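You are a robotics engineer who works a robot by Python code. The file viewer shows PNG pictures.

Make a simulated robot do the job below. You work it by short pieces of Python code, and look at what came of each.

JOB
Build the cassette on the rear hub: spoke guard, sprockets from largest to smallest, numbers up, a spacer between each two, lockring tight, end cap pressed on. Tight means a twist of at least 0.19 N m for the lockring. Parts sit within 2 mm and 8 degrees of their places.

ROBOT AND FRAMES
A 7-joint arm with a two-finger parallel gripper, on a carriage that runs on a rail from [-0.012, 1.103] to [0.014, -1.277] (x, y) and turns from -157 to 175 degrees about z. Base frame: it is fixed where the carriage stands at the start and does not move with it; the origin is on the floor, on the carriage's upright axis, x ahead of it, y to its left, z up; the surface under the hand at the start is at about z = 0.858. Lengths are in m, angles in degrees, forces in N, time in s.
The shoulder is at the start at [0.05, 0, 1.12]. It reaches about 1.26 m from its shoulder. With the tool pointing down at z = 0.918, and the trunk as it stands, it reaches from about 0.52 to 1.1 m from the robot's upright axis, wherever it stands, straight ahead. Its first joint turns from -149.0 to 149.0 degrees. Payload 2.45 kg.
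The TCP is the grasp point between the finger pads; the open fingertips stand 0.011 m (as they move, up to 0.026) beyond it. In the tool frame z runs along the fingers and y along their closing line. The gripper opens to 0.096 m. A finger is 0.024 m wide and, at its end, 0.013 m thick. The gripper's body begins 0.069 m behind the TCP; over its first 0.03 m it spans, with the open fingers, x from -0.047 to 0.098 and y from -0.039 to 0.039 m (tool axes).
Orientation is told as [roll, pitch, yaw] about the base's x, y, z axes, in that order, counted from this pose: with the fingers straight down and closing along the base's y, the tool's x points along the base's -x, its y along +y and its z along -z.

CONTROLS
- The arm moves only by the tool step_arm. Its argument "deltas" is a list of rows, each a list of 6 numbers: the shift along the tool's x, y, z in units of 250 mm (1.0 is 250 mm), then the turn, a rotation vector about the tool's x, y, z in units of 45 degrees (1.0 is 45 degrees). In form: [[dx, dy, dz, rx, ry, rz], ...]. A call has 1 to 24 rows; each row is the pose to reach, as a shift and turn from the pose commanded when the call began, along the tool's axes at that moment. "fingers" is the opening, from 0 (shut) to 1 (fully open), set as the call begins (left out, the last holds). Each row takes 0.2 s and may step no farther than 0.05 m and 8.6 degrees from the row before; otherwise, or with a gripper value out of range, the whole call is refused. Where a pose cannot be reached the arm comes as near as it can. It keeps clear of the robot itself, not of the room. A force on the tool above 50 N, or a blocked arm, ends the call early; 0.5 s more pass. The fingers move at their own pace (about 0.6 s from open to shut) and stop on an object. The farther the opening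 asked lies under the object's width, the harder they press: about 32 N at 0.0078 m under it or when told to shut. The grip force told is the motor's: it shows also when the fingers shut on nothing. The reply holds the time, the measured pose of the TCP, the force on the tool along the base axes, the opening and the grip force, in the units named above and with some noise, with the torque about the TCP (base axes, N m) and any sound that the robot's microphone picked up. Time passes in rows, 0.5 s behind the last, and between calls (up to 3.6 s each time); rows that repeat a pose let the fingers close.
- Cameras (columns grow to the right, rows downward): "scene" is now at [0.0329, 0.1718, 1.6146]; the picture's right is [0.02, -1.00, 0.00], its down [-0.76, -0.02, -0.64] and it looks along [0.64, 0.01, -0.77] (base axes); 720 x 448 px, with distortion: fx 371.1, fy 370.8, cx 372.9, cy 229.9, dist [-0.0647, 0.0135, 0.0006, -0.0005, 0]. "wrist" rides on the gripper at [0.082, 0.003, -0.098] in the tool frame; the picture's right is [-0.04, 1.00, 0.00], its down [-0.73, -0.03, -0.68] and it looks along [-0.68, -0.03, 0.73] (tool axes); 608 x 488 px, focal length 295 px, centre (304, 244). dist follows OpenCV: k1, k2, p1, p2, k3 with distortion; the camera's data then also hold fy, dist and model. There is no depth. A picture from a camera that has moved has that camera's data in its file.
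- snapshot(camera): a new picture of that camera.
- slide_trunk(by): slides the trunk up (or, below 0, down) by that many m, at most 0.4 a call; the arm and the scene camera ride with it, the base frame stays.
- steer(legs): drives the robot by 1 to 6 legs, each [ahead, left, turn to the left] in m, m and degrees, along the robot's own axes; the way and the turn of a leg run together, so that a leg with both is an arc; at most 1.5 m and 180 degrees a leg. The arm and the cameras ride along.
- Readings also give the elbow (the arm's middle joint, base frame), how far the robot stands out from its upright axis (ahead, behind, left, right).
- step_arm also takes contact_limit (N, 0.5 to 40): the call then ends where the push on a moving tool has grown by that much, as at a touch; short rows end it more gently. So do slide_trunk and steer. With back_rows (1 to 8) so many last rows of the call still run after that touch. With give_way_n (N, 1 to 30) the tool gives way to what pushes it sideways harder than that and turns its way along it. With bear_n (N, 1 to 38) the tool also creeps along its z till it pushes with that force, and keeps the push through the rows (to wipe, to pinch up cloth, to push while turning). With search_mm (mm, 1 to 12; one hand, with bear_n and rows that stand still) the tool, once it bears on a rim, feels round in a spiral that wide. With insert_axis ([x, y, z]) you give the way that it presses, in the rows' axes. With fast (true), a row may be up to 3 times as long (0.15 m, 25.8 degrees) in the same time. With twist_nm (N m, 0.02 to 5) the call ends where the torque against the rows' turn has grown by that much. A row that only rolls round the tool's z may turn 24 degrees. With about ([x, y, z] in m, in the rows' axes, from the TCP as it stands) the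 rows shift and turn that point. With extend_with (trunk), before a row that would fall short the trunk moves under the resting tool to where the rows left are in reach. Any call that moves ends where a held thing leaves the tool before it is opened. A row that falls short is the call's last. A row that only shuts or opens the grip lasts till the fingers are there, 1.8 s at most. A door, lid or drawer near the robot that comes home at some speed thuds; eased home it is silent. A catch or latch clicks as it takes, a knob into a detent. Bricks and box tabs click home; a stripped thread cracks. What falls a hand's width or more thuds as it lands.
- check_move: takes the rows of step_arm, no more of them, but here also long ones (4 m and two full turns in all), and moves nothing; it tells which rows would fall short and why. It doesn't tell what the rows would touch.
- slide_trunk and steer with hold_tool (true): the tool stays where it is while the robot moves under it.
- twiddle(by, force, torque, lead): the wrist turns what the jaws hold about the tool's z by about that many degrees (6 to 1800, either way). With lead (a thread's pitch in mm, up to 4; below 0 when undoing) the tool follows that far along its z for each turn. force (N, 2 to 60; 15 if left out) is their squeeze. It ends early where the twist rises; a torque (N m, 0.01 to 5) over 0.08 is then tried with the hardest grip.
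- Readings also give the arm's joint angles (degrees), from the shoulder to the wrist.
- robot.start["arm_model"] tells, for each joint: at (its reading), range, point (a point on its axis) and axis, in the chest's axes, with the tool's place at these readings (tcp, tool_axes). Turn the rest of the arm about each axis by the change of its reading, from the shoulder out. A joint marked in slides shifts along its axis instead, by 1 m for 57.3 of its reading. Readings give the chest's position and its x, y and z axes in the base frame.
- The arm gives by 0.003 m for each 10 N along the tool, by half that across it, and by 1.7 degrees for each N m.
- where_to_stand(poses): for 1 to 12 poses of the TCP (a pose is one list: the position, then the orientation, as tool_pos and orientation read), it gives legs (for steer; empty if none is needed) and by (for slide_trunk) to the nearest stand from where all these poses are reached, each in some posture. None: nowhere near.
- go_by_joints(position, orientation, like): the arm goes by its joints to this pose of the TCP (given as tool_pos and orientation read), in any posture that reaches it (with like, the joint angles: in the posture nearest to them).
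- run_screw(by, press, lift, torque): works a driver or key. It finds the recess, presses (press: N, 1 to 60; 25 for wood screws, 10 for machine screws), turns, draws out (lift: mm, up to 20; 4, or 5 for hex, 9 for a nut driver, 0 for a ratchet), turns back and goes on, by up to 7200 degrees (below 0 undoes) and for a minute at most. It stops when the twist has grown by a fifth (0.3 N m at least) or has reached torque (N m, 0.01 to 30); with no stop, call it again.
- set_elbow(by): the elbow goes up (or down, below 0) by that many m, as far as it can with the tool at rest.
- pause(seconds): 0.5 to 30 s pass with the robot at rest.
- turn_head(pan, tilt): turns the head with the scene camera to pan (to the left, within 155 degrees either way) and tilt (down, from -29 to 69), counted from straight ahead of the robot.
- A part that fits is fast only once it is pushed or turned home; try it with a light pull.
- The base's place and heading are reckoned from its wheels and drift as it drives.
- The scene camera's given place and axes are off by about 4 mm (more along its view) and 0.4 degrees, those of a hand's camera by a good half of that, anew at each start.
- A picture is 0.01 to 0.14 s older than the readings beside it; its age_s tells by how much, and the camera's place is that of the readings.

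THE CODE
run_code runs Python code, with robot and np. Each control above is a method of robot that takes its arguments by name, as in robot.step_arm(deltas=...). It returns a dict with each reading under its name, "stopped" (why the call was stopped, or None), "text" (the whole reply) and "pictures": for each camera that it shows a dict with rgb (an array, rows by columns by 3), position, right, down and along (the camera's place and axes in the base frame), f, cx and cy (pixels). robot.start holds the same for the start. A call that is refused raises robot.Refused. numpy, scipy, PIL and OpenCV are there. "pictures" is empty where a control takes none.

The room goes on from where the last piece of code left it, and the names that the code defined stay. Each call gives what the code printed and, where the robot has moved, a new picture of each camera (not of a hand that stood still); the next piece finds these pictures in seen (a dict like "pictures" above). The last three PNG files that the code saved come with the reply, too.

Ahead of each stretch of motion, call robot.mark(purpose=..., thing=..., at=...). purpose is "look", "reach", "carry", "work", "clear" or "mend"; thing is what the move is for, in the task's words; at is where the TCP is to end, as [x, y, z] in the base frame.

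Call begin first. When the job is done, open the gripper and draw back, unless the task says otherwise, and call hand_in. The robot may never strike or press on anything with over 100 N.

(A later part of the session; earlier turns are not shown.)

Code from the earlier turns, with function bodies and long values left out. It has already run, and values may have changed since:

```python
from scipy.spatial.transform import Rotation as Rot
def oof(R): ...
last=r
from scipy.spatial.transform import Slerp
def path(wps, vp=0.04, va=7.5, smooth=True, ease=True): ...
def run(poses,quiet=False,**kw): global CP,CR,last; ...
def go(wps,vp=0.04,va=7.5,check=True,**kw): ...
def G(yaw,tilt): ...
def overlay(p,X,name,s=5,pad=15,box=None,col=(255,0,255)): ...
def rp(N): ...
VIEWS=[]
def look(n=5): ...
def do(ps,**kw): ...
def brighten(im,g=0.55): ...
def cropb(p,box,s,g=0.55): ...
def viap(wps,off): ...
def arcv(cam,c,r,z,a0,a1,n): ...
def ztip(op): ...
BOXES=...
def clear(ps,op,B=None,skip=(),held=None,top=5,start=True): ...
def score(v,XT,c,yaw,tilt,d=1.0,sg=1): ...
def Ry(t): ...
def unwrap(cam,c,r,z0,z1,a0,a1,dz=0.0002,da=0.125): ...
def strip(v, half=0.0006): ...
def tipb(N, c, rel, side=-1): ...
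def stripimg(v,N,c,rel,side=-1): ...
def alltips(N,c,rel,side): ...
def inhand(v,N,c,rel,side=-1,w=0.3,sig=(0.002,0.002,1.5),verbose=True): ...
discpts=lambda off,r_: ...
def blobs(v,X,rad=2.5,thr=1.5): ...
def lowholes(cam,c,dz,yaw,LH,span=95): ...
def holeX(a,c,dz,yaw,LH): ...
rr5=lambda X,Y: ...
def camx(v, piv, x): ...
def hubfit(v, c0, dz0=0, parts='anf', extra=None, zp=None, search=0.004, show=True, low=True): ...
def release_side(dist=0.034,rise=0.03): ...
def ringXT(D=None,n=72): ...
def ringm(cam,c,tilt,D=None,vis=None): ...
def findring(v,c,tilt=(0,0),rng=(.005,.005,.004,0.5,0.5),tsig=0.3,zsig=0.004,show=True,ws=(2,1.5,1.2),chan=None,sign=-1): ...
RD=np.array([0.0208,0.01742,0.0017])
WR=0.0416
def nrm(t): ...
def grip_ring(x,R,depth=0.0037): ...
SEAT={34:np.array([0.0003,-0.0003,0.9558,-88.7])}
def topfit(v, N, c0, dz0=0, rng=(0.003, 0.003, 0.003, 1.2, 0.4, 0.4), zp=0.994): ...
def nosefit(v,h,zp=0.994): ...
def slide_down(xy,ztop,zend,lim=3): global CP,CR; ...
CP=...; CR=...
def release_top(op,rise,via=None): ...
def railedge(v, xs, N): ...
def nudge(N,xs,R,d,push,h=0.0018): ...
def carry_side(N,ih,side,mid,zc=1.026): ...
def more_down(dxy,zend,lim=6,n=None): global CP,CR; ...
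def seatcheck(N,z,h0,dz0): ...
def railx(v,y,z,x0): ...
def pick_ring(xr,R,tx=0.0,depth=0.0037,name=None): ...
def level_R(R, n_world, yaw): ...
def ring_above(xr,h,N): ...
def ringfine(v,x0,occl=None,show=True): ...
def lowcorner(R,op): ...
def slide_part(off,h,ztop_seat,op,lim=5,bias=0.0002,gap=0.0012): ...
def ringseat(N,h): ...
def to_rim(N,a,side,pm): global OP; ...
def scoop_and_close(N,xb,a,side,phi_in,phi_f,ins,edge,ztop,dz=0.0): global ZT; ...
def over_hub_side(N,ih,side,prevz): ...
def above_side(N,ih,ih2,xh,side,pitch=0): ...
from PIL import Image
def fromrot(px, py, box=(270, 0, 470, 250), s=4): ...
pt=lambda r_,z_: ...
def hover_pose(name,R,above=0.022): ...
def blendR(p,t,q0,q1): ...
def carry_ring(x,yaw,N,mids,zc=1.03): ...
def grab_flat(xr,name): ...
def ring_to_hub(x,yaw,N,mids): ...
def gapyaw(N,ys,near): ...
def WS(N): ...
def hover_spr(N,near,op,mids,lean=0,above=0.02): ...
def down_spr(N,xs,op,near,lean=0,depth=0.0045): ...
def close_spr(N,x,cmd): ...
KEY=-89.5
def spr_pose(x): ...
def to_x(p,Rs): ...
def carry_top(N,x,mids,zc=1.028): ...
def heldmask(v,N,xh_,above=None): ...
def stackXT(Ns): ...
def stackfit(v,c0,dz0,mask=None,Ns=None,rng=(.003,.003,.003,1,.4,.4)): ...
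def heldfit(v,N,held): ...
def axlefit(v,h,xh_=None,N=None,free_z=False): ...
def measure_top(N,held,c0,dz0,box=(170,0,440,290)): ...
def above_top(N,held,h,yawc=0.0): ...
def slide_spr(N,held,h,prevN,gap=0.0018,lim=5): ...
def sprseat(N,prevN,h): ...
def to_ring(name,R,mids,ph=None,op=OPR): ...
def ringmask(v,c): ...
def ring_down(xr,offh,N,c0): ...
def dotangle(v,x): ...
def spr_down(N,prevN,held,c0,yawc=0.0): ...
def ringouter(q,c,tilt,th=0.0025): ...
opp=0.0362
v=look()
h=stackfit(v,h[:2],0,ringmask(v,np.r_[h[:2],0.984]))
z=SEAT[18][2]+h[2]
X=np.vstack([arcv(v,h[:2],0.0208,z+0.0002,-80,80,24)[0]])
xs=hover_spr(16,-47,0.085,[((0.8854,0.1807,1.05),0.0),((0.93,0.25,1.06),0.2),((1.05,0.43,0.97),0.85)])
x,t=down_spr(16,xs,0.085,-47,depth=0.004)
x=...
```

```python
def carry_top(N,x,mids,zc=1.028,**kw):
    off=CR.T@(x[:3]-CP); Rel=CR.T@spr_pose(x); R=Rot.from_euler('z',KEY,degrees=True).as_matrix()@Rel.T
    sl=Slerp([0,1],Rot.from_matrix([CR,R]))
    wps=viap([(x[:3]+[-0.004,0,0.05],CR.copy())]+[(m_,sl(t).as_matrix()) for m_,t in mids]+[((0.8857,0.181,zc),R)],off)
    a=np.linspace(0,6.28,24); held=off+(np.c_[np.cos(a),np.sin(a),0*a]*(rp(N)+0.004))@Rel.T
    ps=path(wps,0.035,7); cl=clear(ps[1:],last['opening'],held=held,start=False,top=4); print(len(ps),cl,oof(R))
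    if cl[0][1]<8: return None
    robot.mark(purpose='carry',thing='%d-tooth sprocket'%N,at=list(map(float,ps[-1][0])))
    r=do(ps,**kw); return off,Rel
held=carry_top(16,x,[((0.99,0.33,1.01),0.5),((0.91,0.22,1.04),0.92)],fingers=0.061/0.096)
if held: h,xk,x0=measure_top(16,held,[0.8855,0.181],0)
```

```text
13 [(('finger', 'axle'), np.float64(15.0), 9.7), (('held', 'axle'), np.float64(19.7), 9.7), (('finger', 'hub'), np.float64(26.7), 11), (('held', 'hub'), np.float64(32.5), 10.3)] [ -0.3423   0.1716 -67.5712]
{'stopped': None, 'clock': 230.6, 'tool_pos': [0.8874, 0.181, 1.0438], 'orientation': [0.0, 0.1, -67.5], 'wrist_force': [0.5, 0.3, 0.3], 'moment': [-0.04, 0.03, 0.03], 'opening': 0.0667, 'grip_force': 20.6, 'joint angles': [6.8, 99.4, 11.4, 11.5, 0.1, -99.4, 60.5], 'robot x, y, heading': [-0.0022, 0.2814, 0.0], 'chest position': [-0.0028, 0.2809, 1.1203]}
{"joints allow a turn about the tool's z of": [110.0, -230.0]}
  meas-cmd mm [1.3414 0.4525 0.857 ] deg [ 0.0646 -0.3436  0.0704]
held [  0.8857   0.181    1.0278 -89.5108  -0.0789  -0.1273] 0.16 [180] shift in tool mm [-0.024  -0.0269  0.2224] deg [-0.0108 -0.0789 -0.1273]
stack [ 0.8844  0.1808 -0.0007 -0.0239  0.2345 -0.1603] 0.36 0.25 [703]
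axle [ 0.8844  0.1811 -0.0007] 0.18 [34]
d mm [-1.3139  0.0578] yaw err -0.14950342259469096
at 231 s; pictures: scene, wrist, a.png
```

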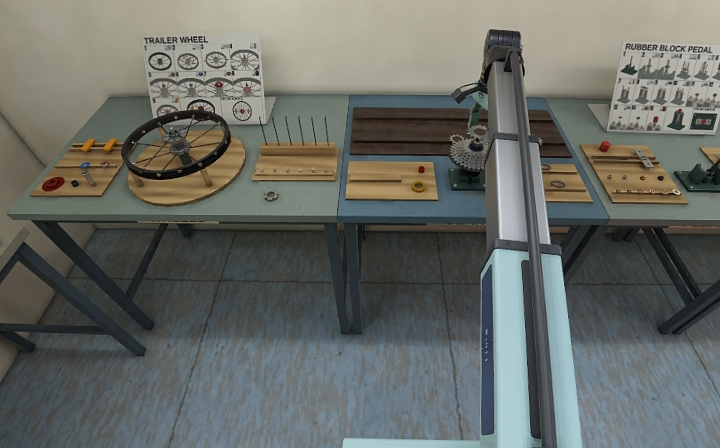

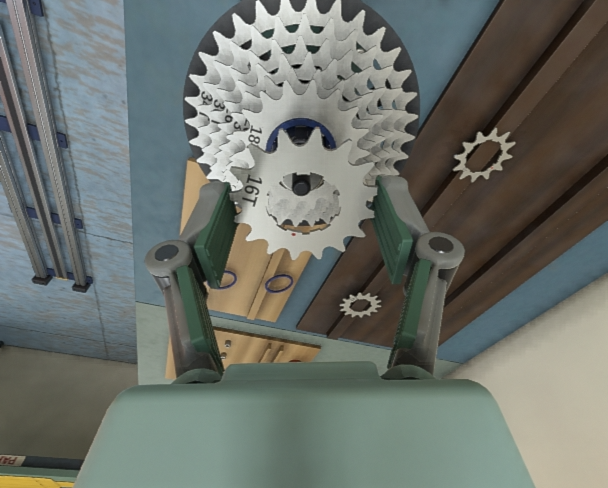

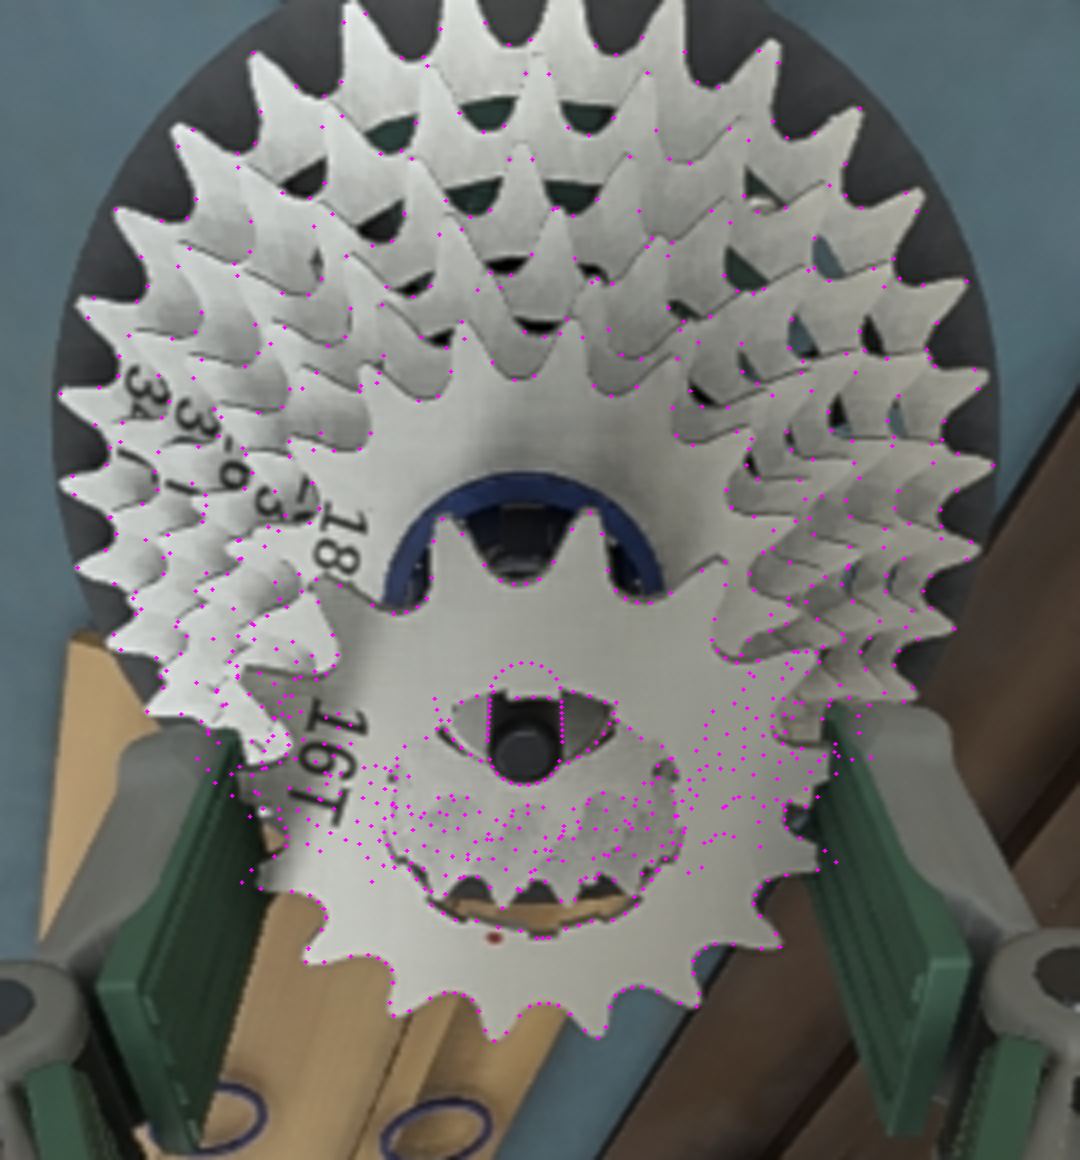

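```python
def slide_spr(N,held,h,prevN,gap=0.0015,lim=5):
    off,Rel=held; h=h.copy(); h[2]=max(h[2],-0.0003); return slide_part(off,h,SEAT[prevN][2],last['opening'],lim=lim,bias=0.0,gap=gap)
h,r=spr_down(16,18,held,np.array([0.885,0.1807]),0.0)
```

```text
{'stopped': None, 'clock': 231.9, 'tool_pos': [0.8874, 0.1817, 1.0139], 'orientation': [0.0, 0.1, -67.5], 'wrist_force': [0.0, 0.8, 0.7], 'moment': [-0.01, 0.02, -0.01], 'opening': 0.0667, 'grip_force': 20.8, 'joint angles': [6.8, 97.4, 11.3, 11.3, 0.0, -97.5, 60.5], 'robot x, y, heading': [-0.0022, 0.2814, 0.0], 'chest position': [-0.0028, 0.2808, 1.1203]}
{"joints allow a turn about the tool's z of": [110.0, -230.0]}
  meas-cmd mm [2.0414 1.4525 1.157 ] deg [ 0.0646 -0.3436  0.0704]
held [  0.8851   0.1804   0.9973 -89.5337  -0.1536  -0.1508] 0.19 [178] shift in tool mm [-0.2694 -0.038   0.4882] deg [-0.0337 -0.1536 -0.1508]
stack [ 0.8839  0.1802 -0.0017 -0.0065  0.1159 -0.1314] 0.33 0.27 [626]
axle [ 0.8839  0.1804 -0.0017] 0.18 [53]
d mm [-1.1097 -0.2425] yaw err -0.09774430248096166
{'stopped': None, 'clock': 233.5, 'tool_pos': [0.8863, 0.1813, 1.0001], 'orientation': [0.1, 0.1, -67.5], 'wrist_force': [2.5, 0.2, 0.0], 'moment': [-0.01, -0.07, -0.04], 'opening': 0.0667, 'grip_force': 21.0, 'joint angles': [6.8, 96.5, 11.1, 11.2, 0.1, -96.5, 60.5], 'robot x, y, heading': [-0.0022, 0.2814, 0.0], 'chest position': [-0.0027, 0.2809, 1.1203]}
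{"joints allow a turn about the tool's z of": [110.0, -230.0]}
  meas-cmd mm [2.0511 1.2949 0.6336] deg [ 0.1028 -0.436   0.0702]
[0.8842 0.18   0.9995] 0.9994663728058634
at 234 s; pictures: scene, wrist, a.png
```

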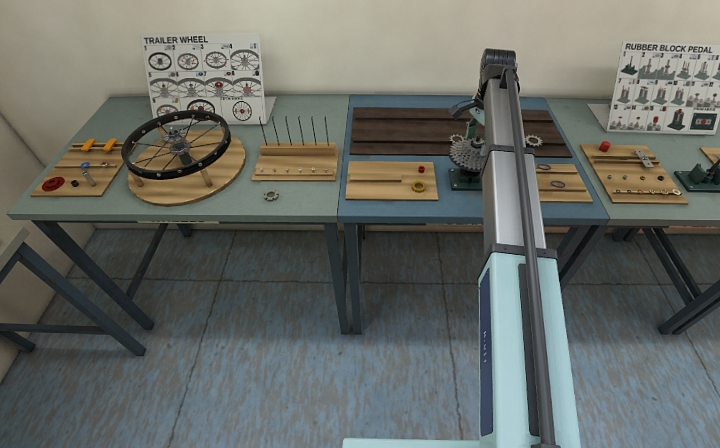

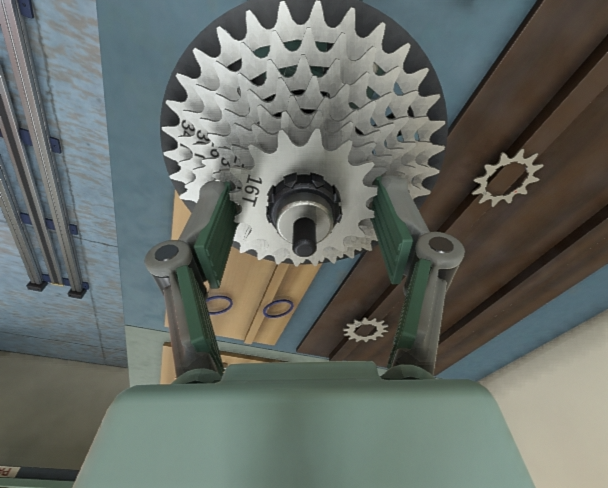

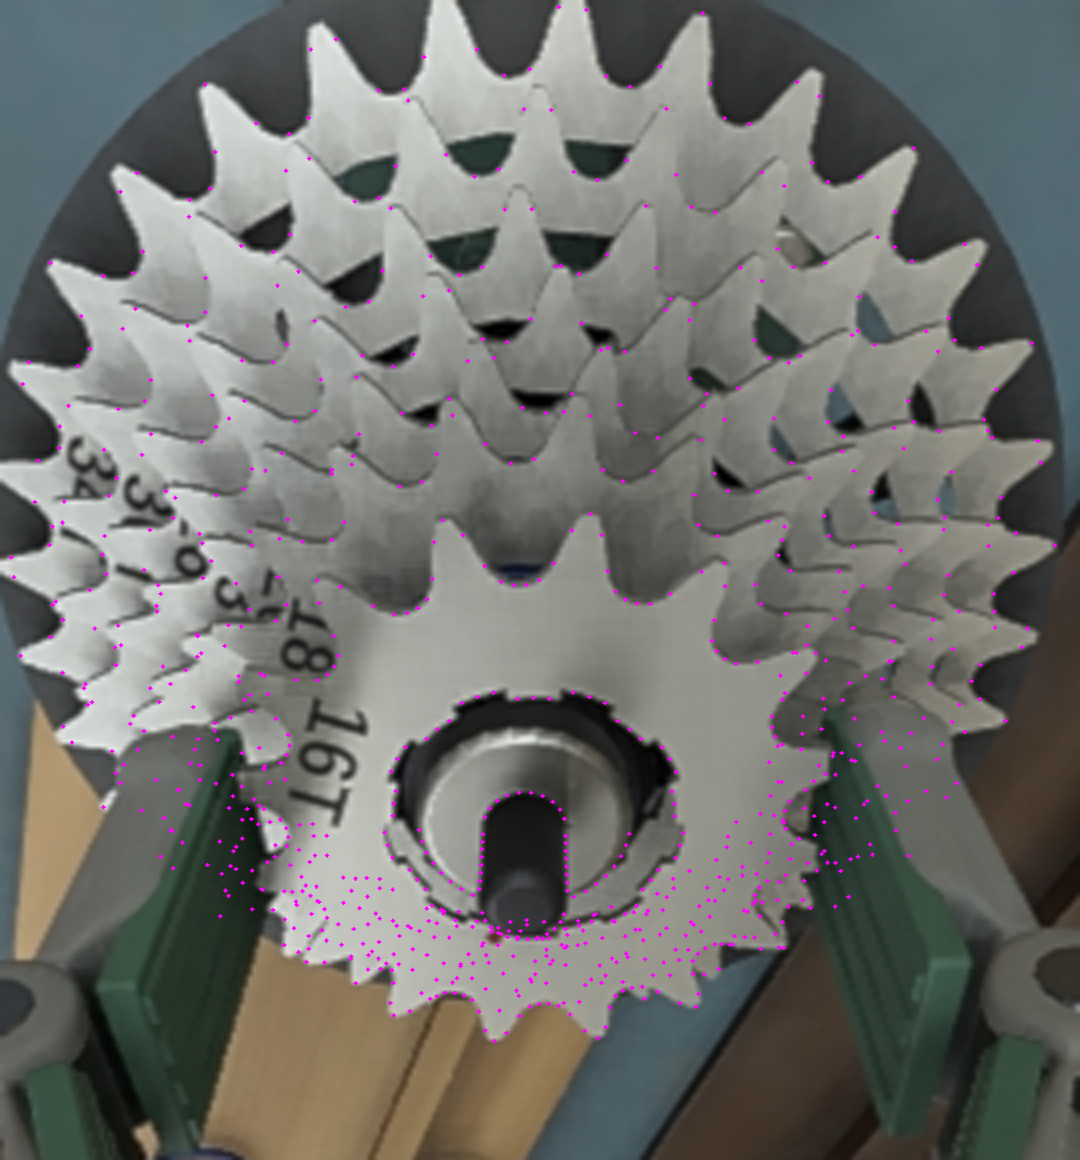

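```python
r=release_top(0.080,0.05); h=sprseat(16,18,h)
```

```text
{'stopped': None, 'clock': 235.5, 'tool_pos': [0.8865, 0.1802, 1.0489], 'orientation': [-0.4, 0.2, -67.2], 'wrist_force': [0.2, 0.5, 0.3], 'moment': [0.02, 0.01, 0.04], 'opening': 0.0796, 'grip_force': 0.2, 'joint angles': [6.8, 99.7, 11.4, 11.5, 0.0, -100.2, 60.5], 'robot x, y, heading': [-0.0022, 0.2814, 0.0], 'chest position': [-0.0029, 0.2809, 1.1203]}
{"joints allow a turn about the tool's z of": [110.0, -230.0]}
  meas-cmd mm [ 2.2511  0.1949 -0.5664] deg [0.004  0.0642 0.3714]
stack [ 0.8848  0.1802  0.001  -0.0535 -0.0723 -0.1562] 0.46 0.25 [931]
16 [  0.8848   0.1801   0.982  -89.7228   0.114   -0.2541] score 0.53 res 0.14 [175]
seat [  0.       0.       0.981  -89.5666] expected 0.9815499999999999 off mm [ 0.008  -0.0709] tilt [ 0.1674 -0.1818]
at 235 s; pictures: scene, wrist, a.png
```

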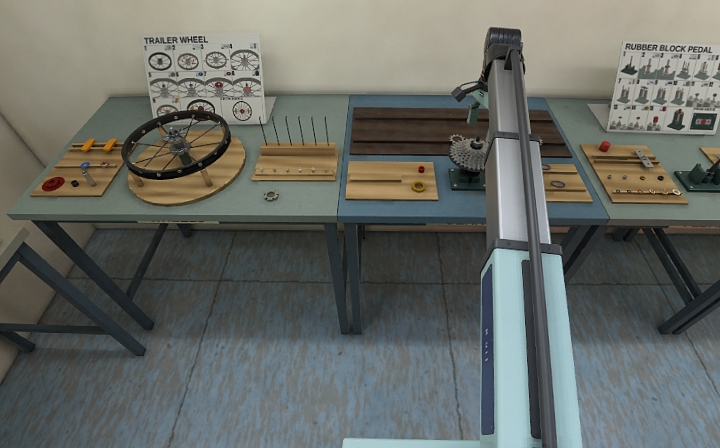

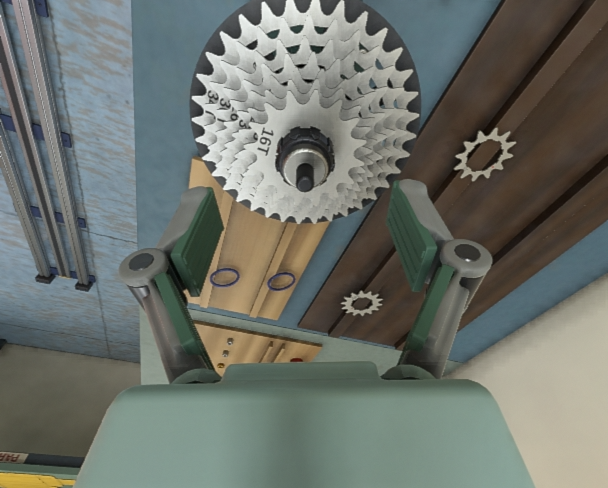

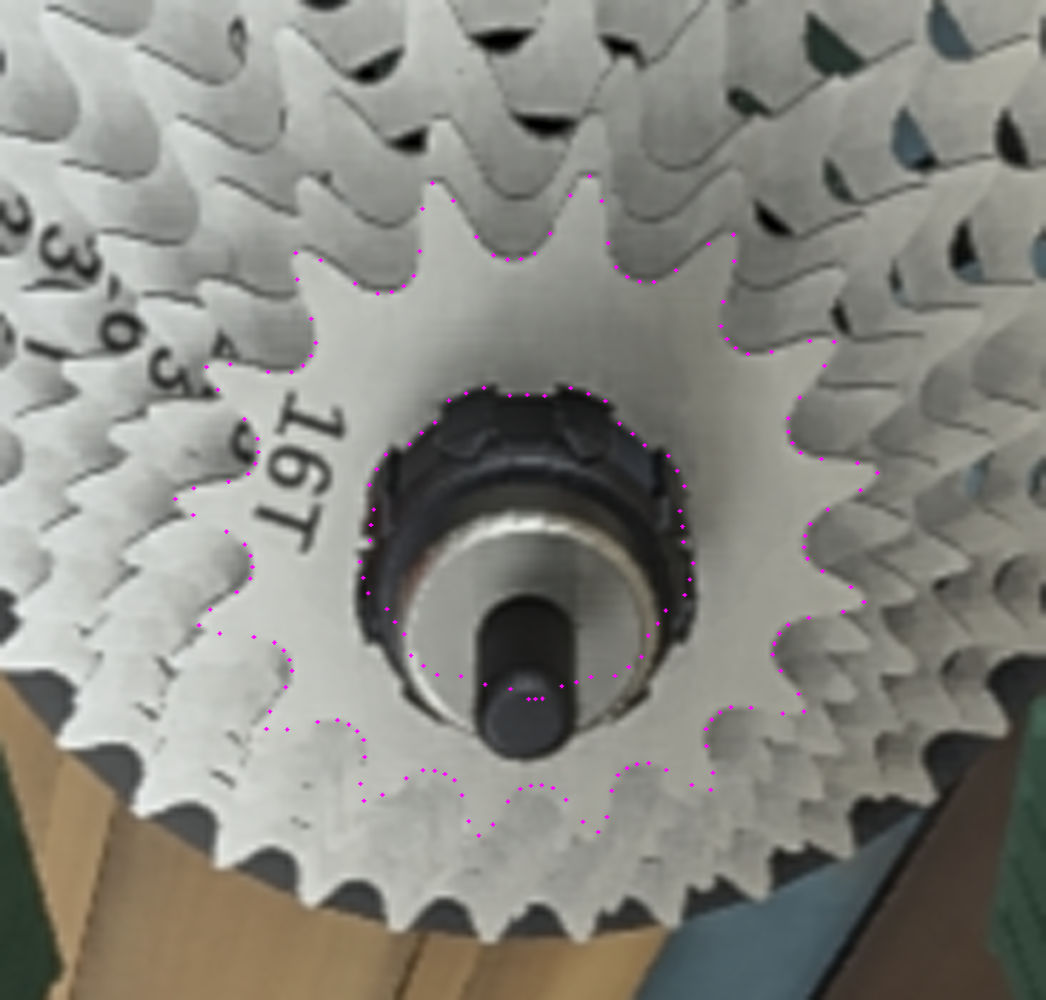

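```python
SEAT[16][2]=0.9813
xr=to_ring('B3',G(0,11),[((0.882,0.12,1.058),0.15),((0.868,-0.06,0.98),0.85)])
if xr is not None:
    v=VIEWS[-1]; xf,t=ringfine(v,xr)
    for dy in (-0.03,0.03): print(railx(v,xr[1]+dy,xr[2]+0.0035,xr[0]-0.018))
```

```text
11 [(('finger', 'B3'), np.float64(15.0), 11), (('finger', 'axle'), np.float64(17.5), 1), (('finger', 'railB'), np.float64(20.7), 11), (('finger', 'boards'), np.float64(25.3), 11), (('finger', 'hub'), np.float64(26.9), 0)]
{'stopped': None, 'clock': 238.2, 'tool_pos': [0.8684, -0.0891, 0.9097], 'orientation': [0.0, 10.9, -0.1], 'wrist_force': [0.2, -0.7, 0.1], 'moment': [0.01, 0.03, -0.04], 'opening': 0.0537, 'grip_force': 0.1, 'joint angles': [23.1, 90.2, 13.7, 13.8, -4.3, -100.3, -23.4], 'robot x, y, heading': [-0.0022, 0.2814, 0.0], 'chest position': [-0.0029, 0.2809, 1.1203]}
{"joints allow a turn about the tool's z of": [190.0, -140.0]}
  meas-cmd mm [ 0.9214 -0.6953 -0.5265] deg [-0.0001 -0.1    -0.1   ]
ring [ 0.8633 -0.0886  0.8653 -0.3227 16.7688] 0.08 [144]
fine [ 0.8632 -0.0886  0.8656 -0.2502 16.894  -0.0001  0.0002] 0.08 [144] tool [-0.0043 -0.0002  0.0447]
[(0.832, -0.7), (0.8332, -0.4), (0.8358, -5.1), (0.8376, 6.2), (0.8491, -3.8), (0.8509, -0.4), (0.8553, 0.4), (0.8593, -1.0)]
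[(0.8328, -0.4), (0.835, -5.4), (0.8367, 5.9), (0.848, -3.0), (0.8493, -0.4), (0.8506, -0.4), (0.859, -1.2)]
at 238 s; pictures: scene, wrist, a.png
```

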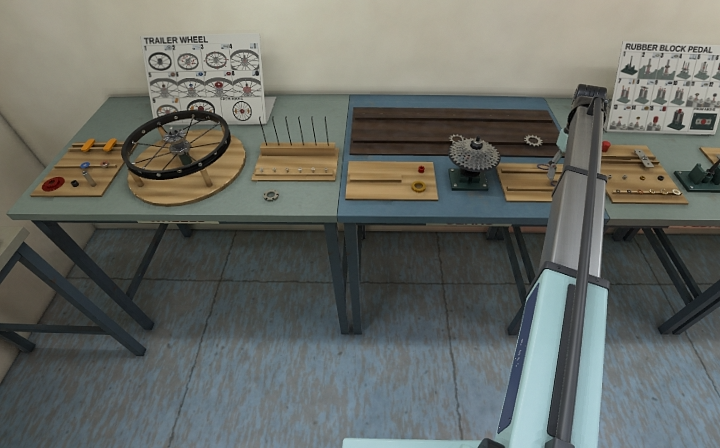

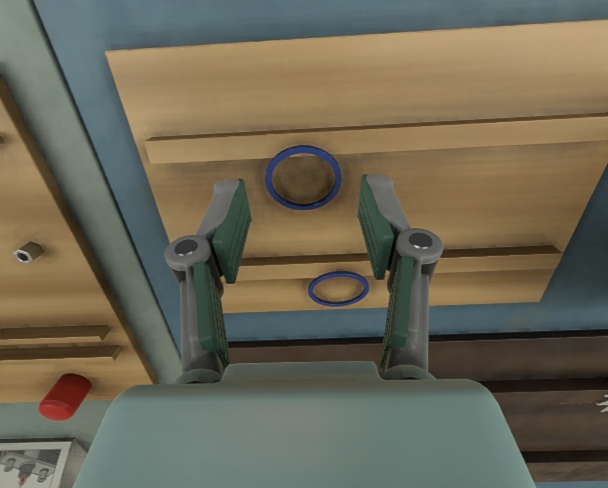

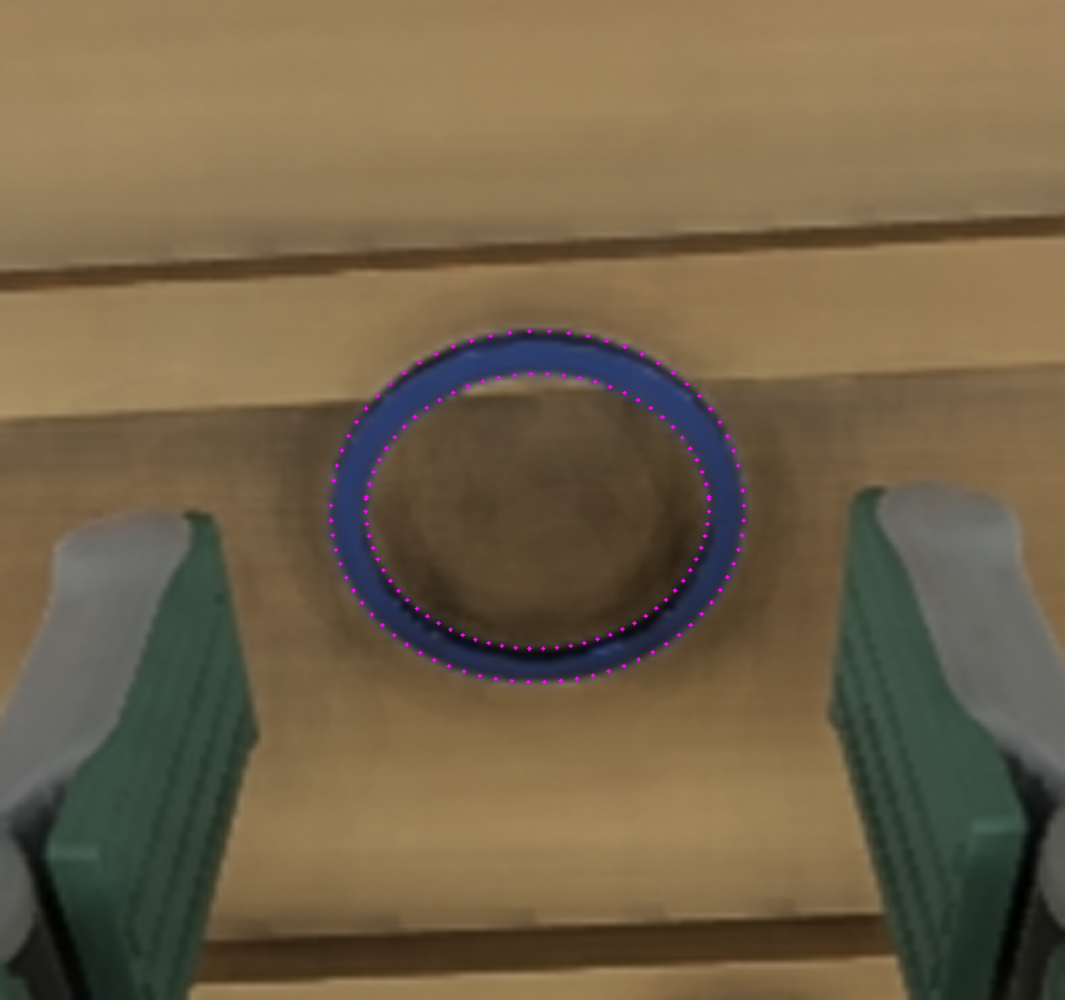

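```python
BOXES['railB']=((0.837,-0.165,0.85),(0.8488,0.072,0.868)); BOXES['boards']=((0.79,-0.16,0.8),(1.282,0.555,0.8575))
R=G(0,9); gp=xr[:3]-nrm(xr[3:])*RD[2]/2-R@np.array([0.0015,0,ztip(WR)-0.003])
print(clear([(gp,R)],WR,skip=('B3',),start=False,top=3))
robot.mark(purpose='reach',thing='spacer',at=list(map(float,gp)))
x=pick_ring(xr,R,0.0015,0.003,'B3')
```

```text
[(('finger', 'boards'), np.float64(2.0), 0), (('finger', 'railB'), np.float64(3.4), 0), (('finger', 'table'), np.float64(7.5), 0)]
[(('finger', 'boards'), np.float64(3.5), 5), (('finger', 'railB'), np.float64(3.6), 4.7), (('finger', 'table'), np.float64(9.0), 5)]
{'stopped': None, 'clock': 239.7, 'tool_pos': [0.8699, -0.0881, 0.8863], 'orientation': [0.0, 8.8, 0.0], 'wrist_force': [0.2, 0.1, 0.3], 'moment': [-0.02, -0.02, 0.0], 'opening': 0.0537, 'grip_force': 0.1, 'joint angles': [23.3, 88.8, 13.5, 13.6, -3.4, -96.9, -23.4], 'robot x, y, heading': [-0.0022, 0.2814, 0.0], 'chest position': [-0.0028, 0.2808, 1.1203]}
{"joints allow a turn about the tool's z of": [190.0, -140.0]}
  meas-cmd mm [1.9633 0.5181 0.4023] deg [ 0.  -0.2  0. ]
{'stopped': None, 'clock': 240.5, 'tool_pos': [0.8696, -0.0892, 0.8865], 'orientation': [0.1, 8.7, -0.1], 'wrist_force': [-0.4, 0.2, 0.7], 'moment': [0.01, -0.02, -0.02], 'opening': 0.0403, 'grip_force': 12.2, 'joint angles': [23.3, 88.8, 13.5, 13.6, -3.4, -96.8, -23.4], 'robot x, y, heading': [-0.0022, 0.2814, 0.0], 'chest position': [-0.0029, 0.2809, 1.1203]}
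{'mean force': [-0.3, -0.24, 0.44], "joints allow a turn about the tool's z of": [190.0, -140.0]}
  meas-cmd mm [ 1.6633 -0.5819  0.6023] deg [ 0.0985 -0.3001 -0.1154]
ring [ 0.8628 -0.0886  0.8658 -1.4279 17.4453] 0.09 [121]
tool [ 0.0019 -0.      0.0206]
at 241 s; pictures: scene, wrist, a.png
```

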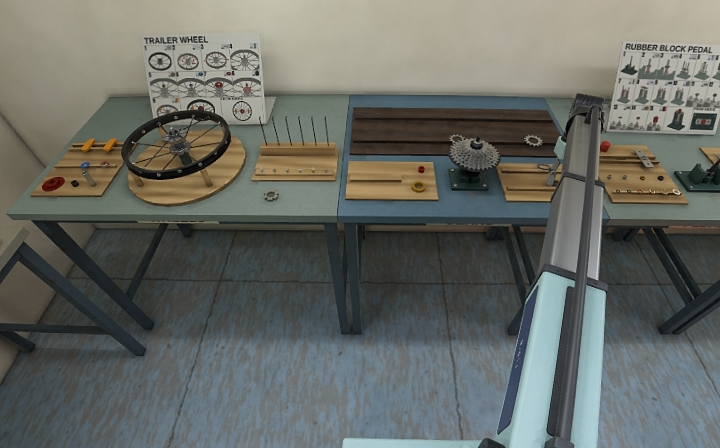

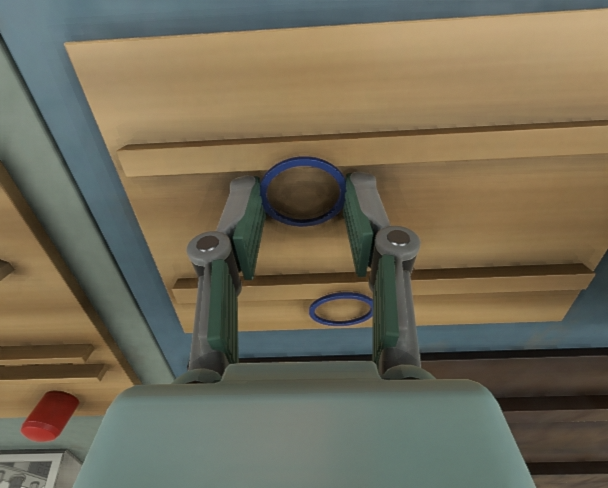

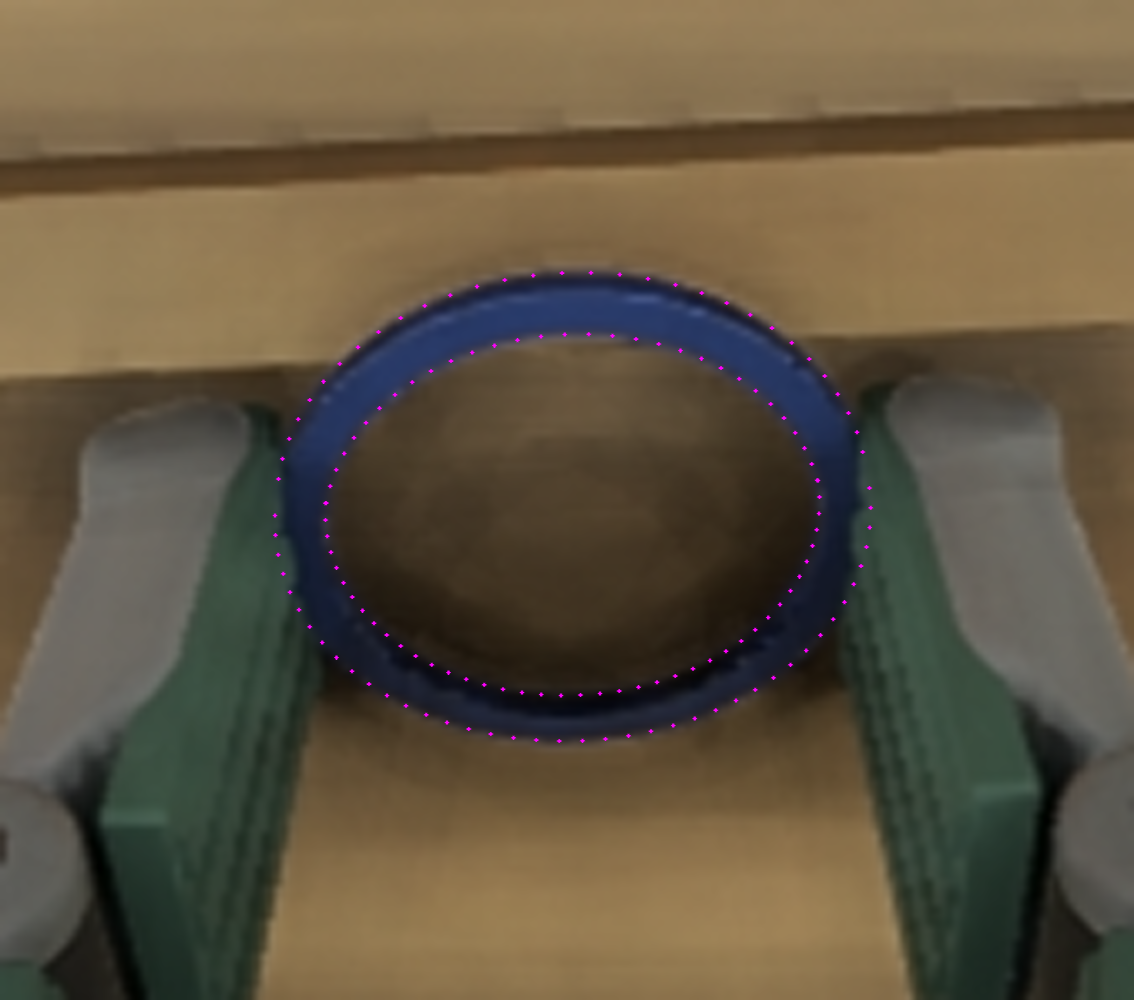

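```python
off0=CR.T@(x[:3]-CP)
out=ring_to_hub(x,-40,16,[((0.872,0.03,1.015),0.6),((0.883,0.14,1.044),0.95)])
```

```text
11 [(('finger', 'axle'), np.float64(15.0), 8.3), (('finger', 'hub'), np.float64(24.7), 9), (('finger', 's16'), np.float64(42.5), 9), (('finger', 'railB'), np.float64(46.3), 0)]
{'stopped': None, 'clock': 243.4, 'tool_pos': [0.8844, 0.1828, 1.0517], 'orientation': [1.9, -8.5, -40.2], 'wrist_force': [-0.4, 0.0, -0.2], 'moment': [0.0, 0.01, 0.03], 'opening': 0.0403, 'grip_force': 12.8, 'joint angles': [5.9, 100.1, 10.5, 10.5, -3.2, -92.0, 33.7], 'robot x, y, heading': [-0.0022, 0.2813, 0.0], 'chest position': [-0.0029, 0.2808, 1.1203]}
{"joints allow a turn about the tool's z of": [130.0, -200.0]}
  meas-cmd mm [-0.4289  0.6643  1.0121] deg [ 0.3273 -0.3463 -0.0245]
ring [ 0.8859  0.1819  1.0301 -0.1621  0.1968] 0.13 [118]
fine [ 0.8861  0.1818  1.0303 -0.0714 -0.3753 -0.0002  0.0008] 0.12 [122] tool [0.0019 0.     0.0207]
16 [  0.8866   0.1815   0.9803 -89.5794   0.0731   0.2726] score 0.48 res 0.15 [171]
hub [ 0.8866  0.1814 -0.001   0.0731  0.2726 -0.0127]
at 243 s; pictures: scene, wrist, a.png
```

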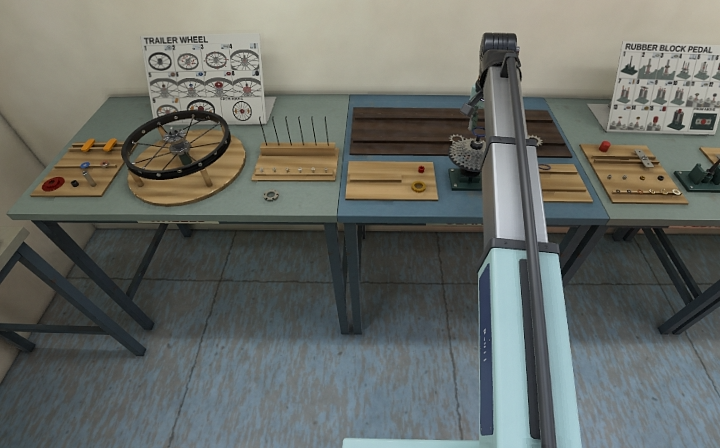

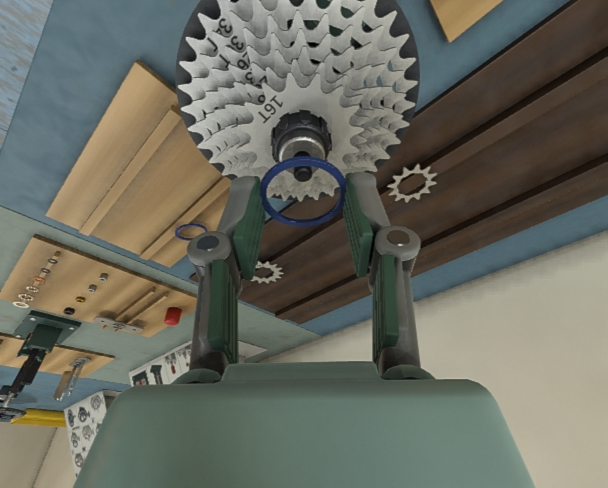

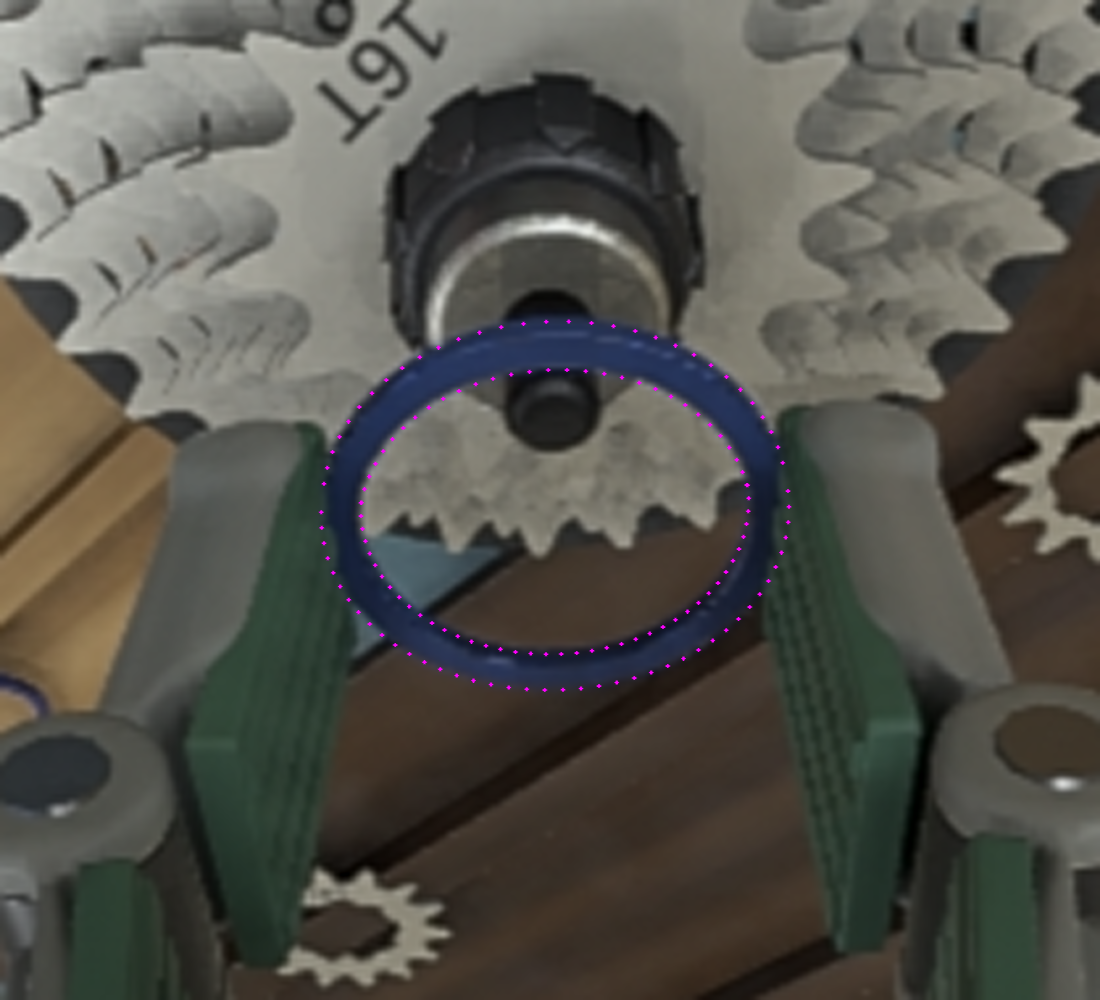

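```python
def slide_down(xy,ztop,zend,lim=3):
    global CP,CR
    Rk=CR.copy(); z0=CP[2]-0.001; n=max(1,int(np.ceil((z0-zend)/0.0028)))
    ps=[(np.r_[xy,q],Rk) for q in np.linspace(z0,zend,n+1)]
    r=run(ps,contact_limit=lim)
    if r['stopped']: CR=Rk; CP=np.r_[xy,r['tool_pos'][2]]
    return r
def ring_down(xr,offh,N,c0,gap=0.0012):
    n_=nrm(xr[3:5]); ax=np.cross(n_,[0,0,1]); R=Rot.from_rotvec(ax*(0.8 if np.linalg.norm(ax)>0.015 else 0)).as_matrix()@CR
    r=go([(np.r_[c0,0.992+0.0050]-R@offh,R)],vp=0.012)
    v=look(); c=CP+CR@offh; h=stackfit(v,c0,0,ringmask(v,c)); ha=axlefit(v,h); h[:2]=h[:2]*0.3+ha[:2]*0.7
    Image.fromarray(brighten(overlay(v,np.vstack([v['_nose'],ringm(v,c,(0,0))[0]]),None,None,pad=25),0.7)).save('a.png')
    d=h[:2]-c[:2]; print('d mm',d*1000)
    if np.linalg.norm(d)>0.0035: return h,None
    hh=h.copy(); hh[2]=max(h[2],-0.0003)
    r,zend=slide_part(offh,hh,SEAT[N][2],WR,bias=0.0,gap=gap); print(CP,zend)
    v=look(); h=stackfit(v,h[:2],0,ringmask(v,CP+CR@offh)); print('ring top',(CP+CR@offh)[2]-h[2],'tips',CP[2]+lowcorner(CR,WR)-h[2],'off mm',((CP+CR@offh)[:2]-h[:2])*1000)
    Image.fromarray(cropb(v,(235,130,375,260),7,0.6)).save('b.png')
    return h,r
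xr,h,offh=out; offh=(offh+off0)/2
h,r=ring_down(xr,offh,16,np.array([0.886,0.1808]))
```

```text
{'stopped': None, 'clock': 244.8, 'tool_pos': [0.8859, 0.1808, 1.0173], 'orientation': [1.9, -8.5, -39.9], 'wrist_force': [-1.1, 0.6, 0.7], 'moment': [0.01, 0.02, 0.0], 'opening': 0.0403, 'grip_force': 11.8, 'joint angles': [6.0, 97.8, 10.3, 10.4, -3.2, -89.7, 33.7], 'robot x, y, heading': [-0.0022, 0.2814, 0.0], 'chest position': [-0.0029, 0.2808, 1.1203]}
{"joints allow a turn about the tool's z of": [130.0, -200.0]}
  meas-cmd mm [ 1.1171 -0.3523 -0.2346] deg [ 0.3282 -0.3455  0.2755]
stack [ 0.8862  0.1814  0.     -0.3342  0.1168 -0.0405] 0.37 0.27 [827]
axle [0.8862 0.1816 0.    ] 0.22 [52]
d mm [0.1663 0.7242]
{'stopped': None, 'clock': 246.2, 'tool_pos': [0.8872, 0.1806, 1.0108], 'orientation': [1.8, -8.5, -39.9], 'wrist_force': [-0.7, -2.0, 0.8], 'moment': [-0.07, 0.0, -0.01], 'opening': 0.0387, 'grip_force': 8.8, 'joint angles': [5.9, 97.3, 10.3, 10.4, -3.3, -89.2, 33.8], 'robot x, y, heading': [-0.0022, 0.2813, 0.0], 'chest position': [-0.003, 0.2807, 1.1203]}
{"joints allow a turn about the tool's z of": [130.0, -200.0]}
  meas-cmd mm [ 2.2508 -1.2765  1.1864] deg [ 0.2524 -0.2819  0.2608]
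[0.8849 0.1819 1.0096] 1.0096135884288393
stack [ 0.8854  0.1814 -0.0011 -0.3721  0.1334 -0.0597] 0.37 0.27 [846]
ring top 0.9902083964253857 tips 0.9836774907620682 off mm [0.746 0.137]
at 246 s; pictures: scene, wrist, a.png, b.png
```

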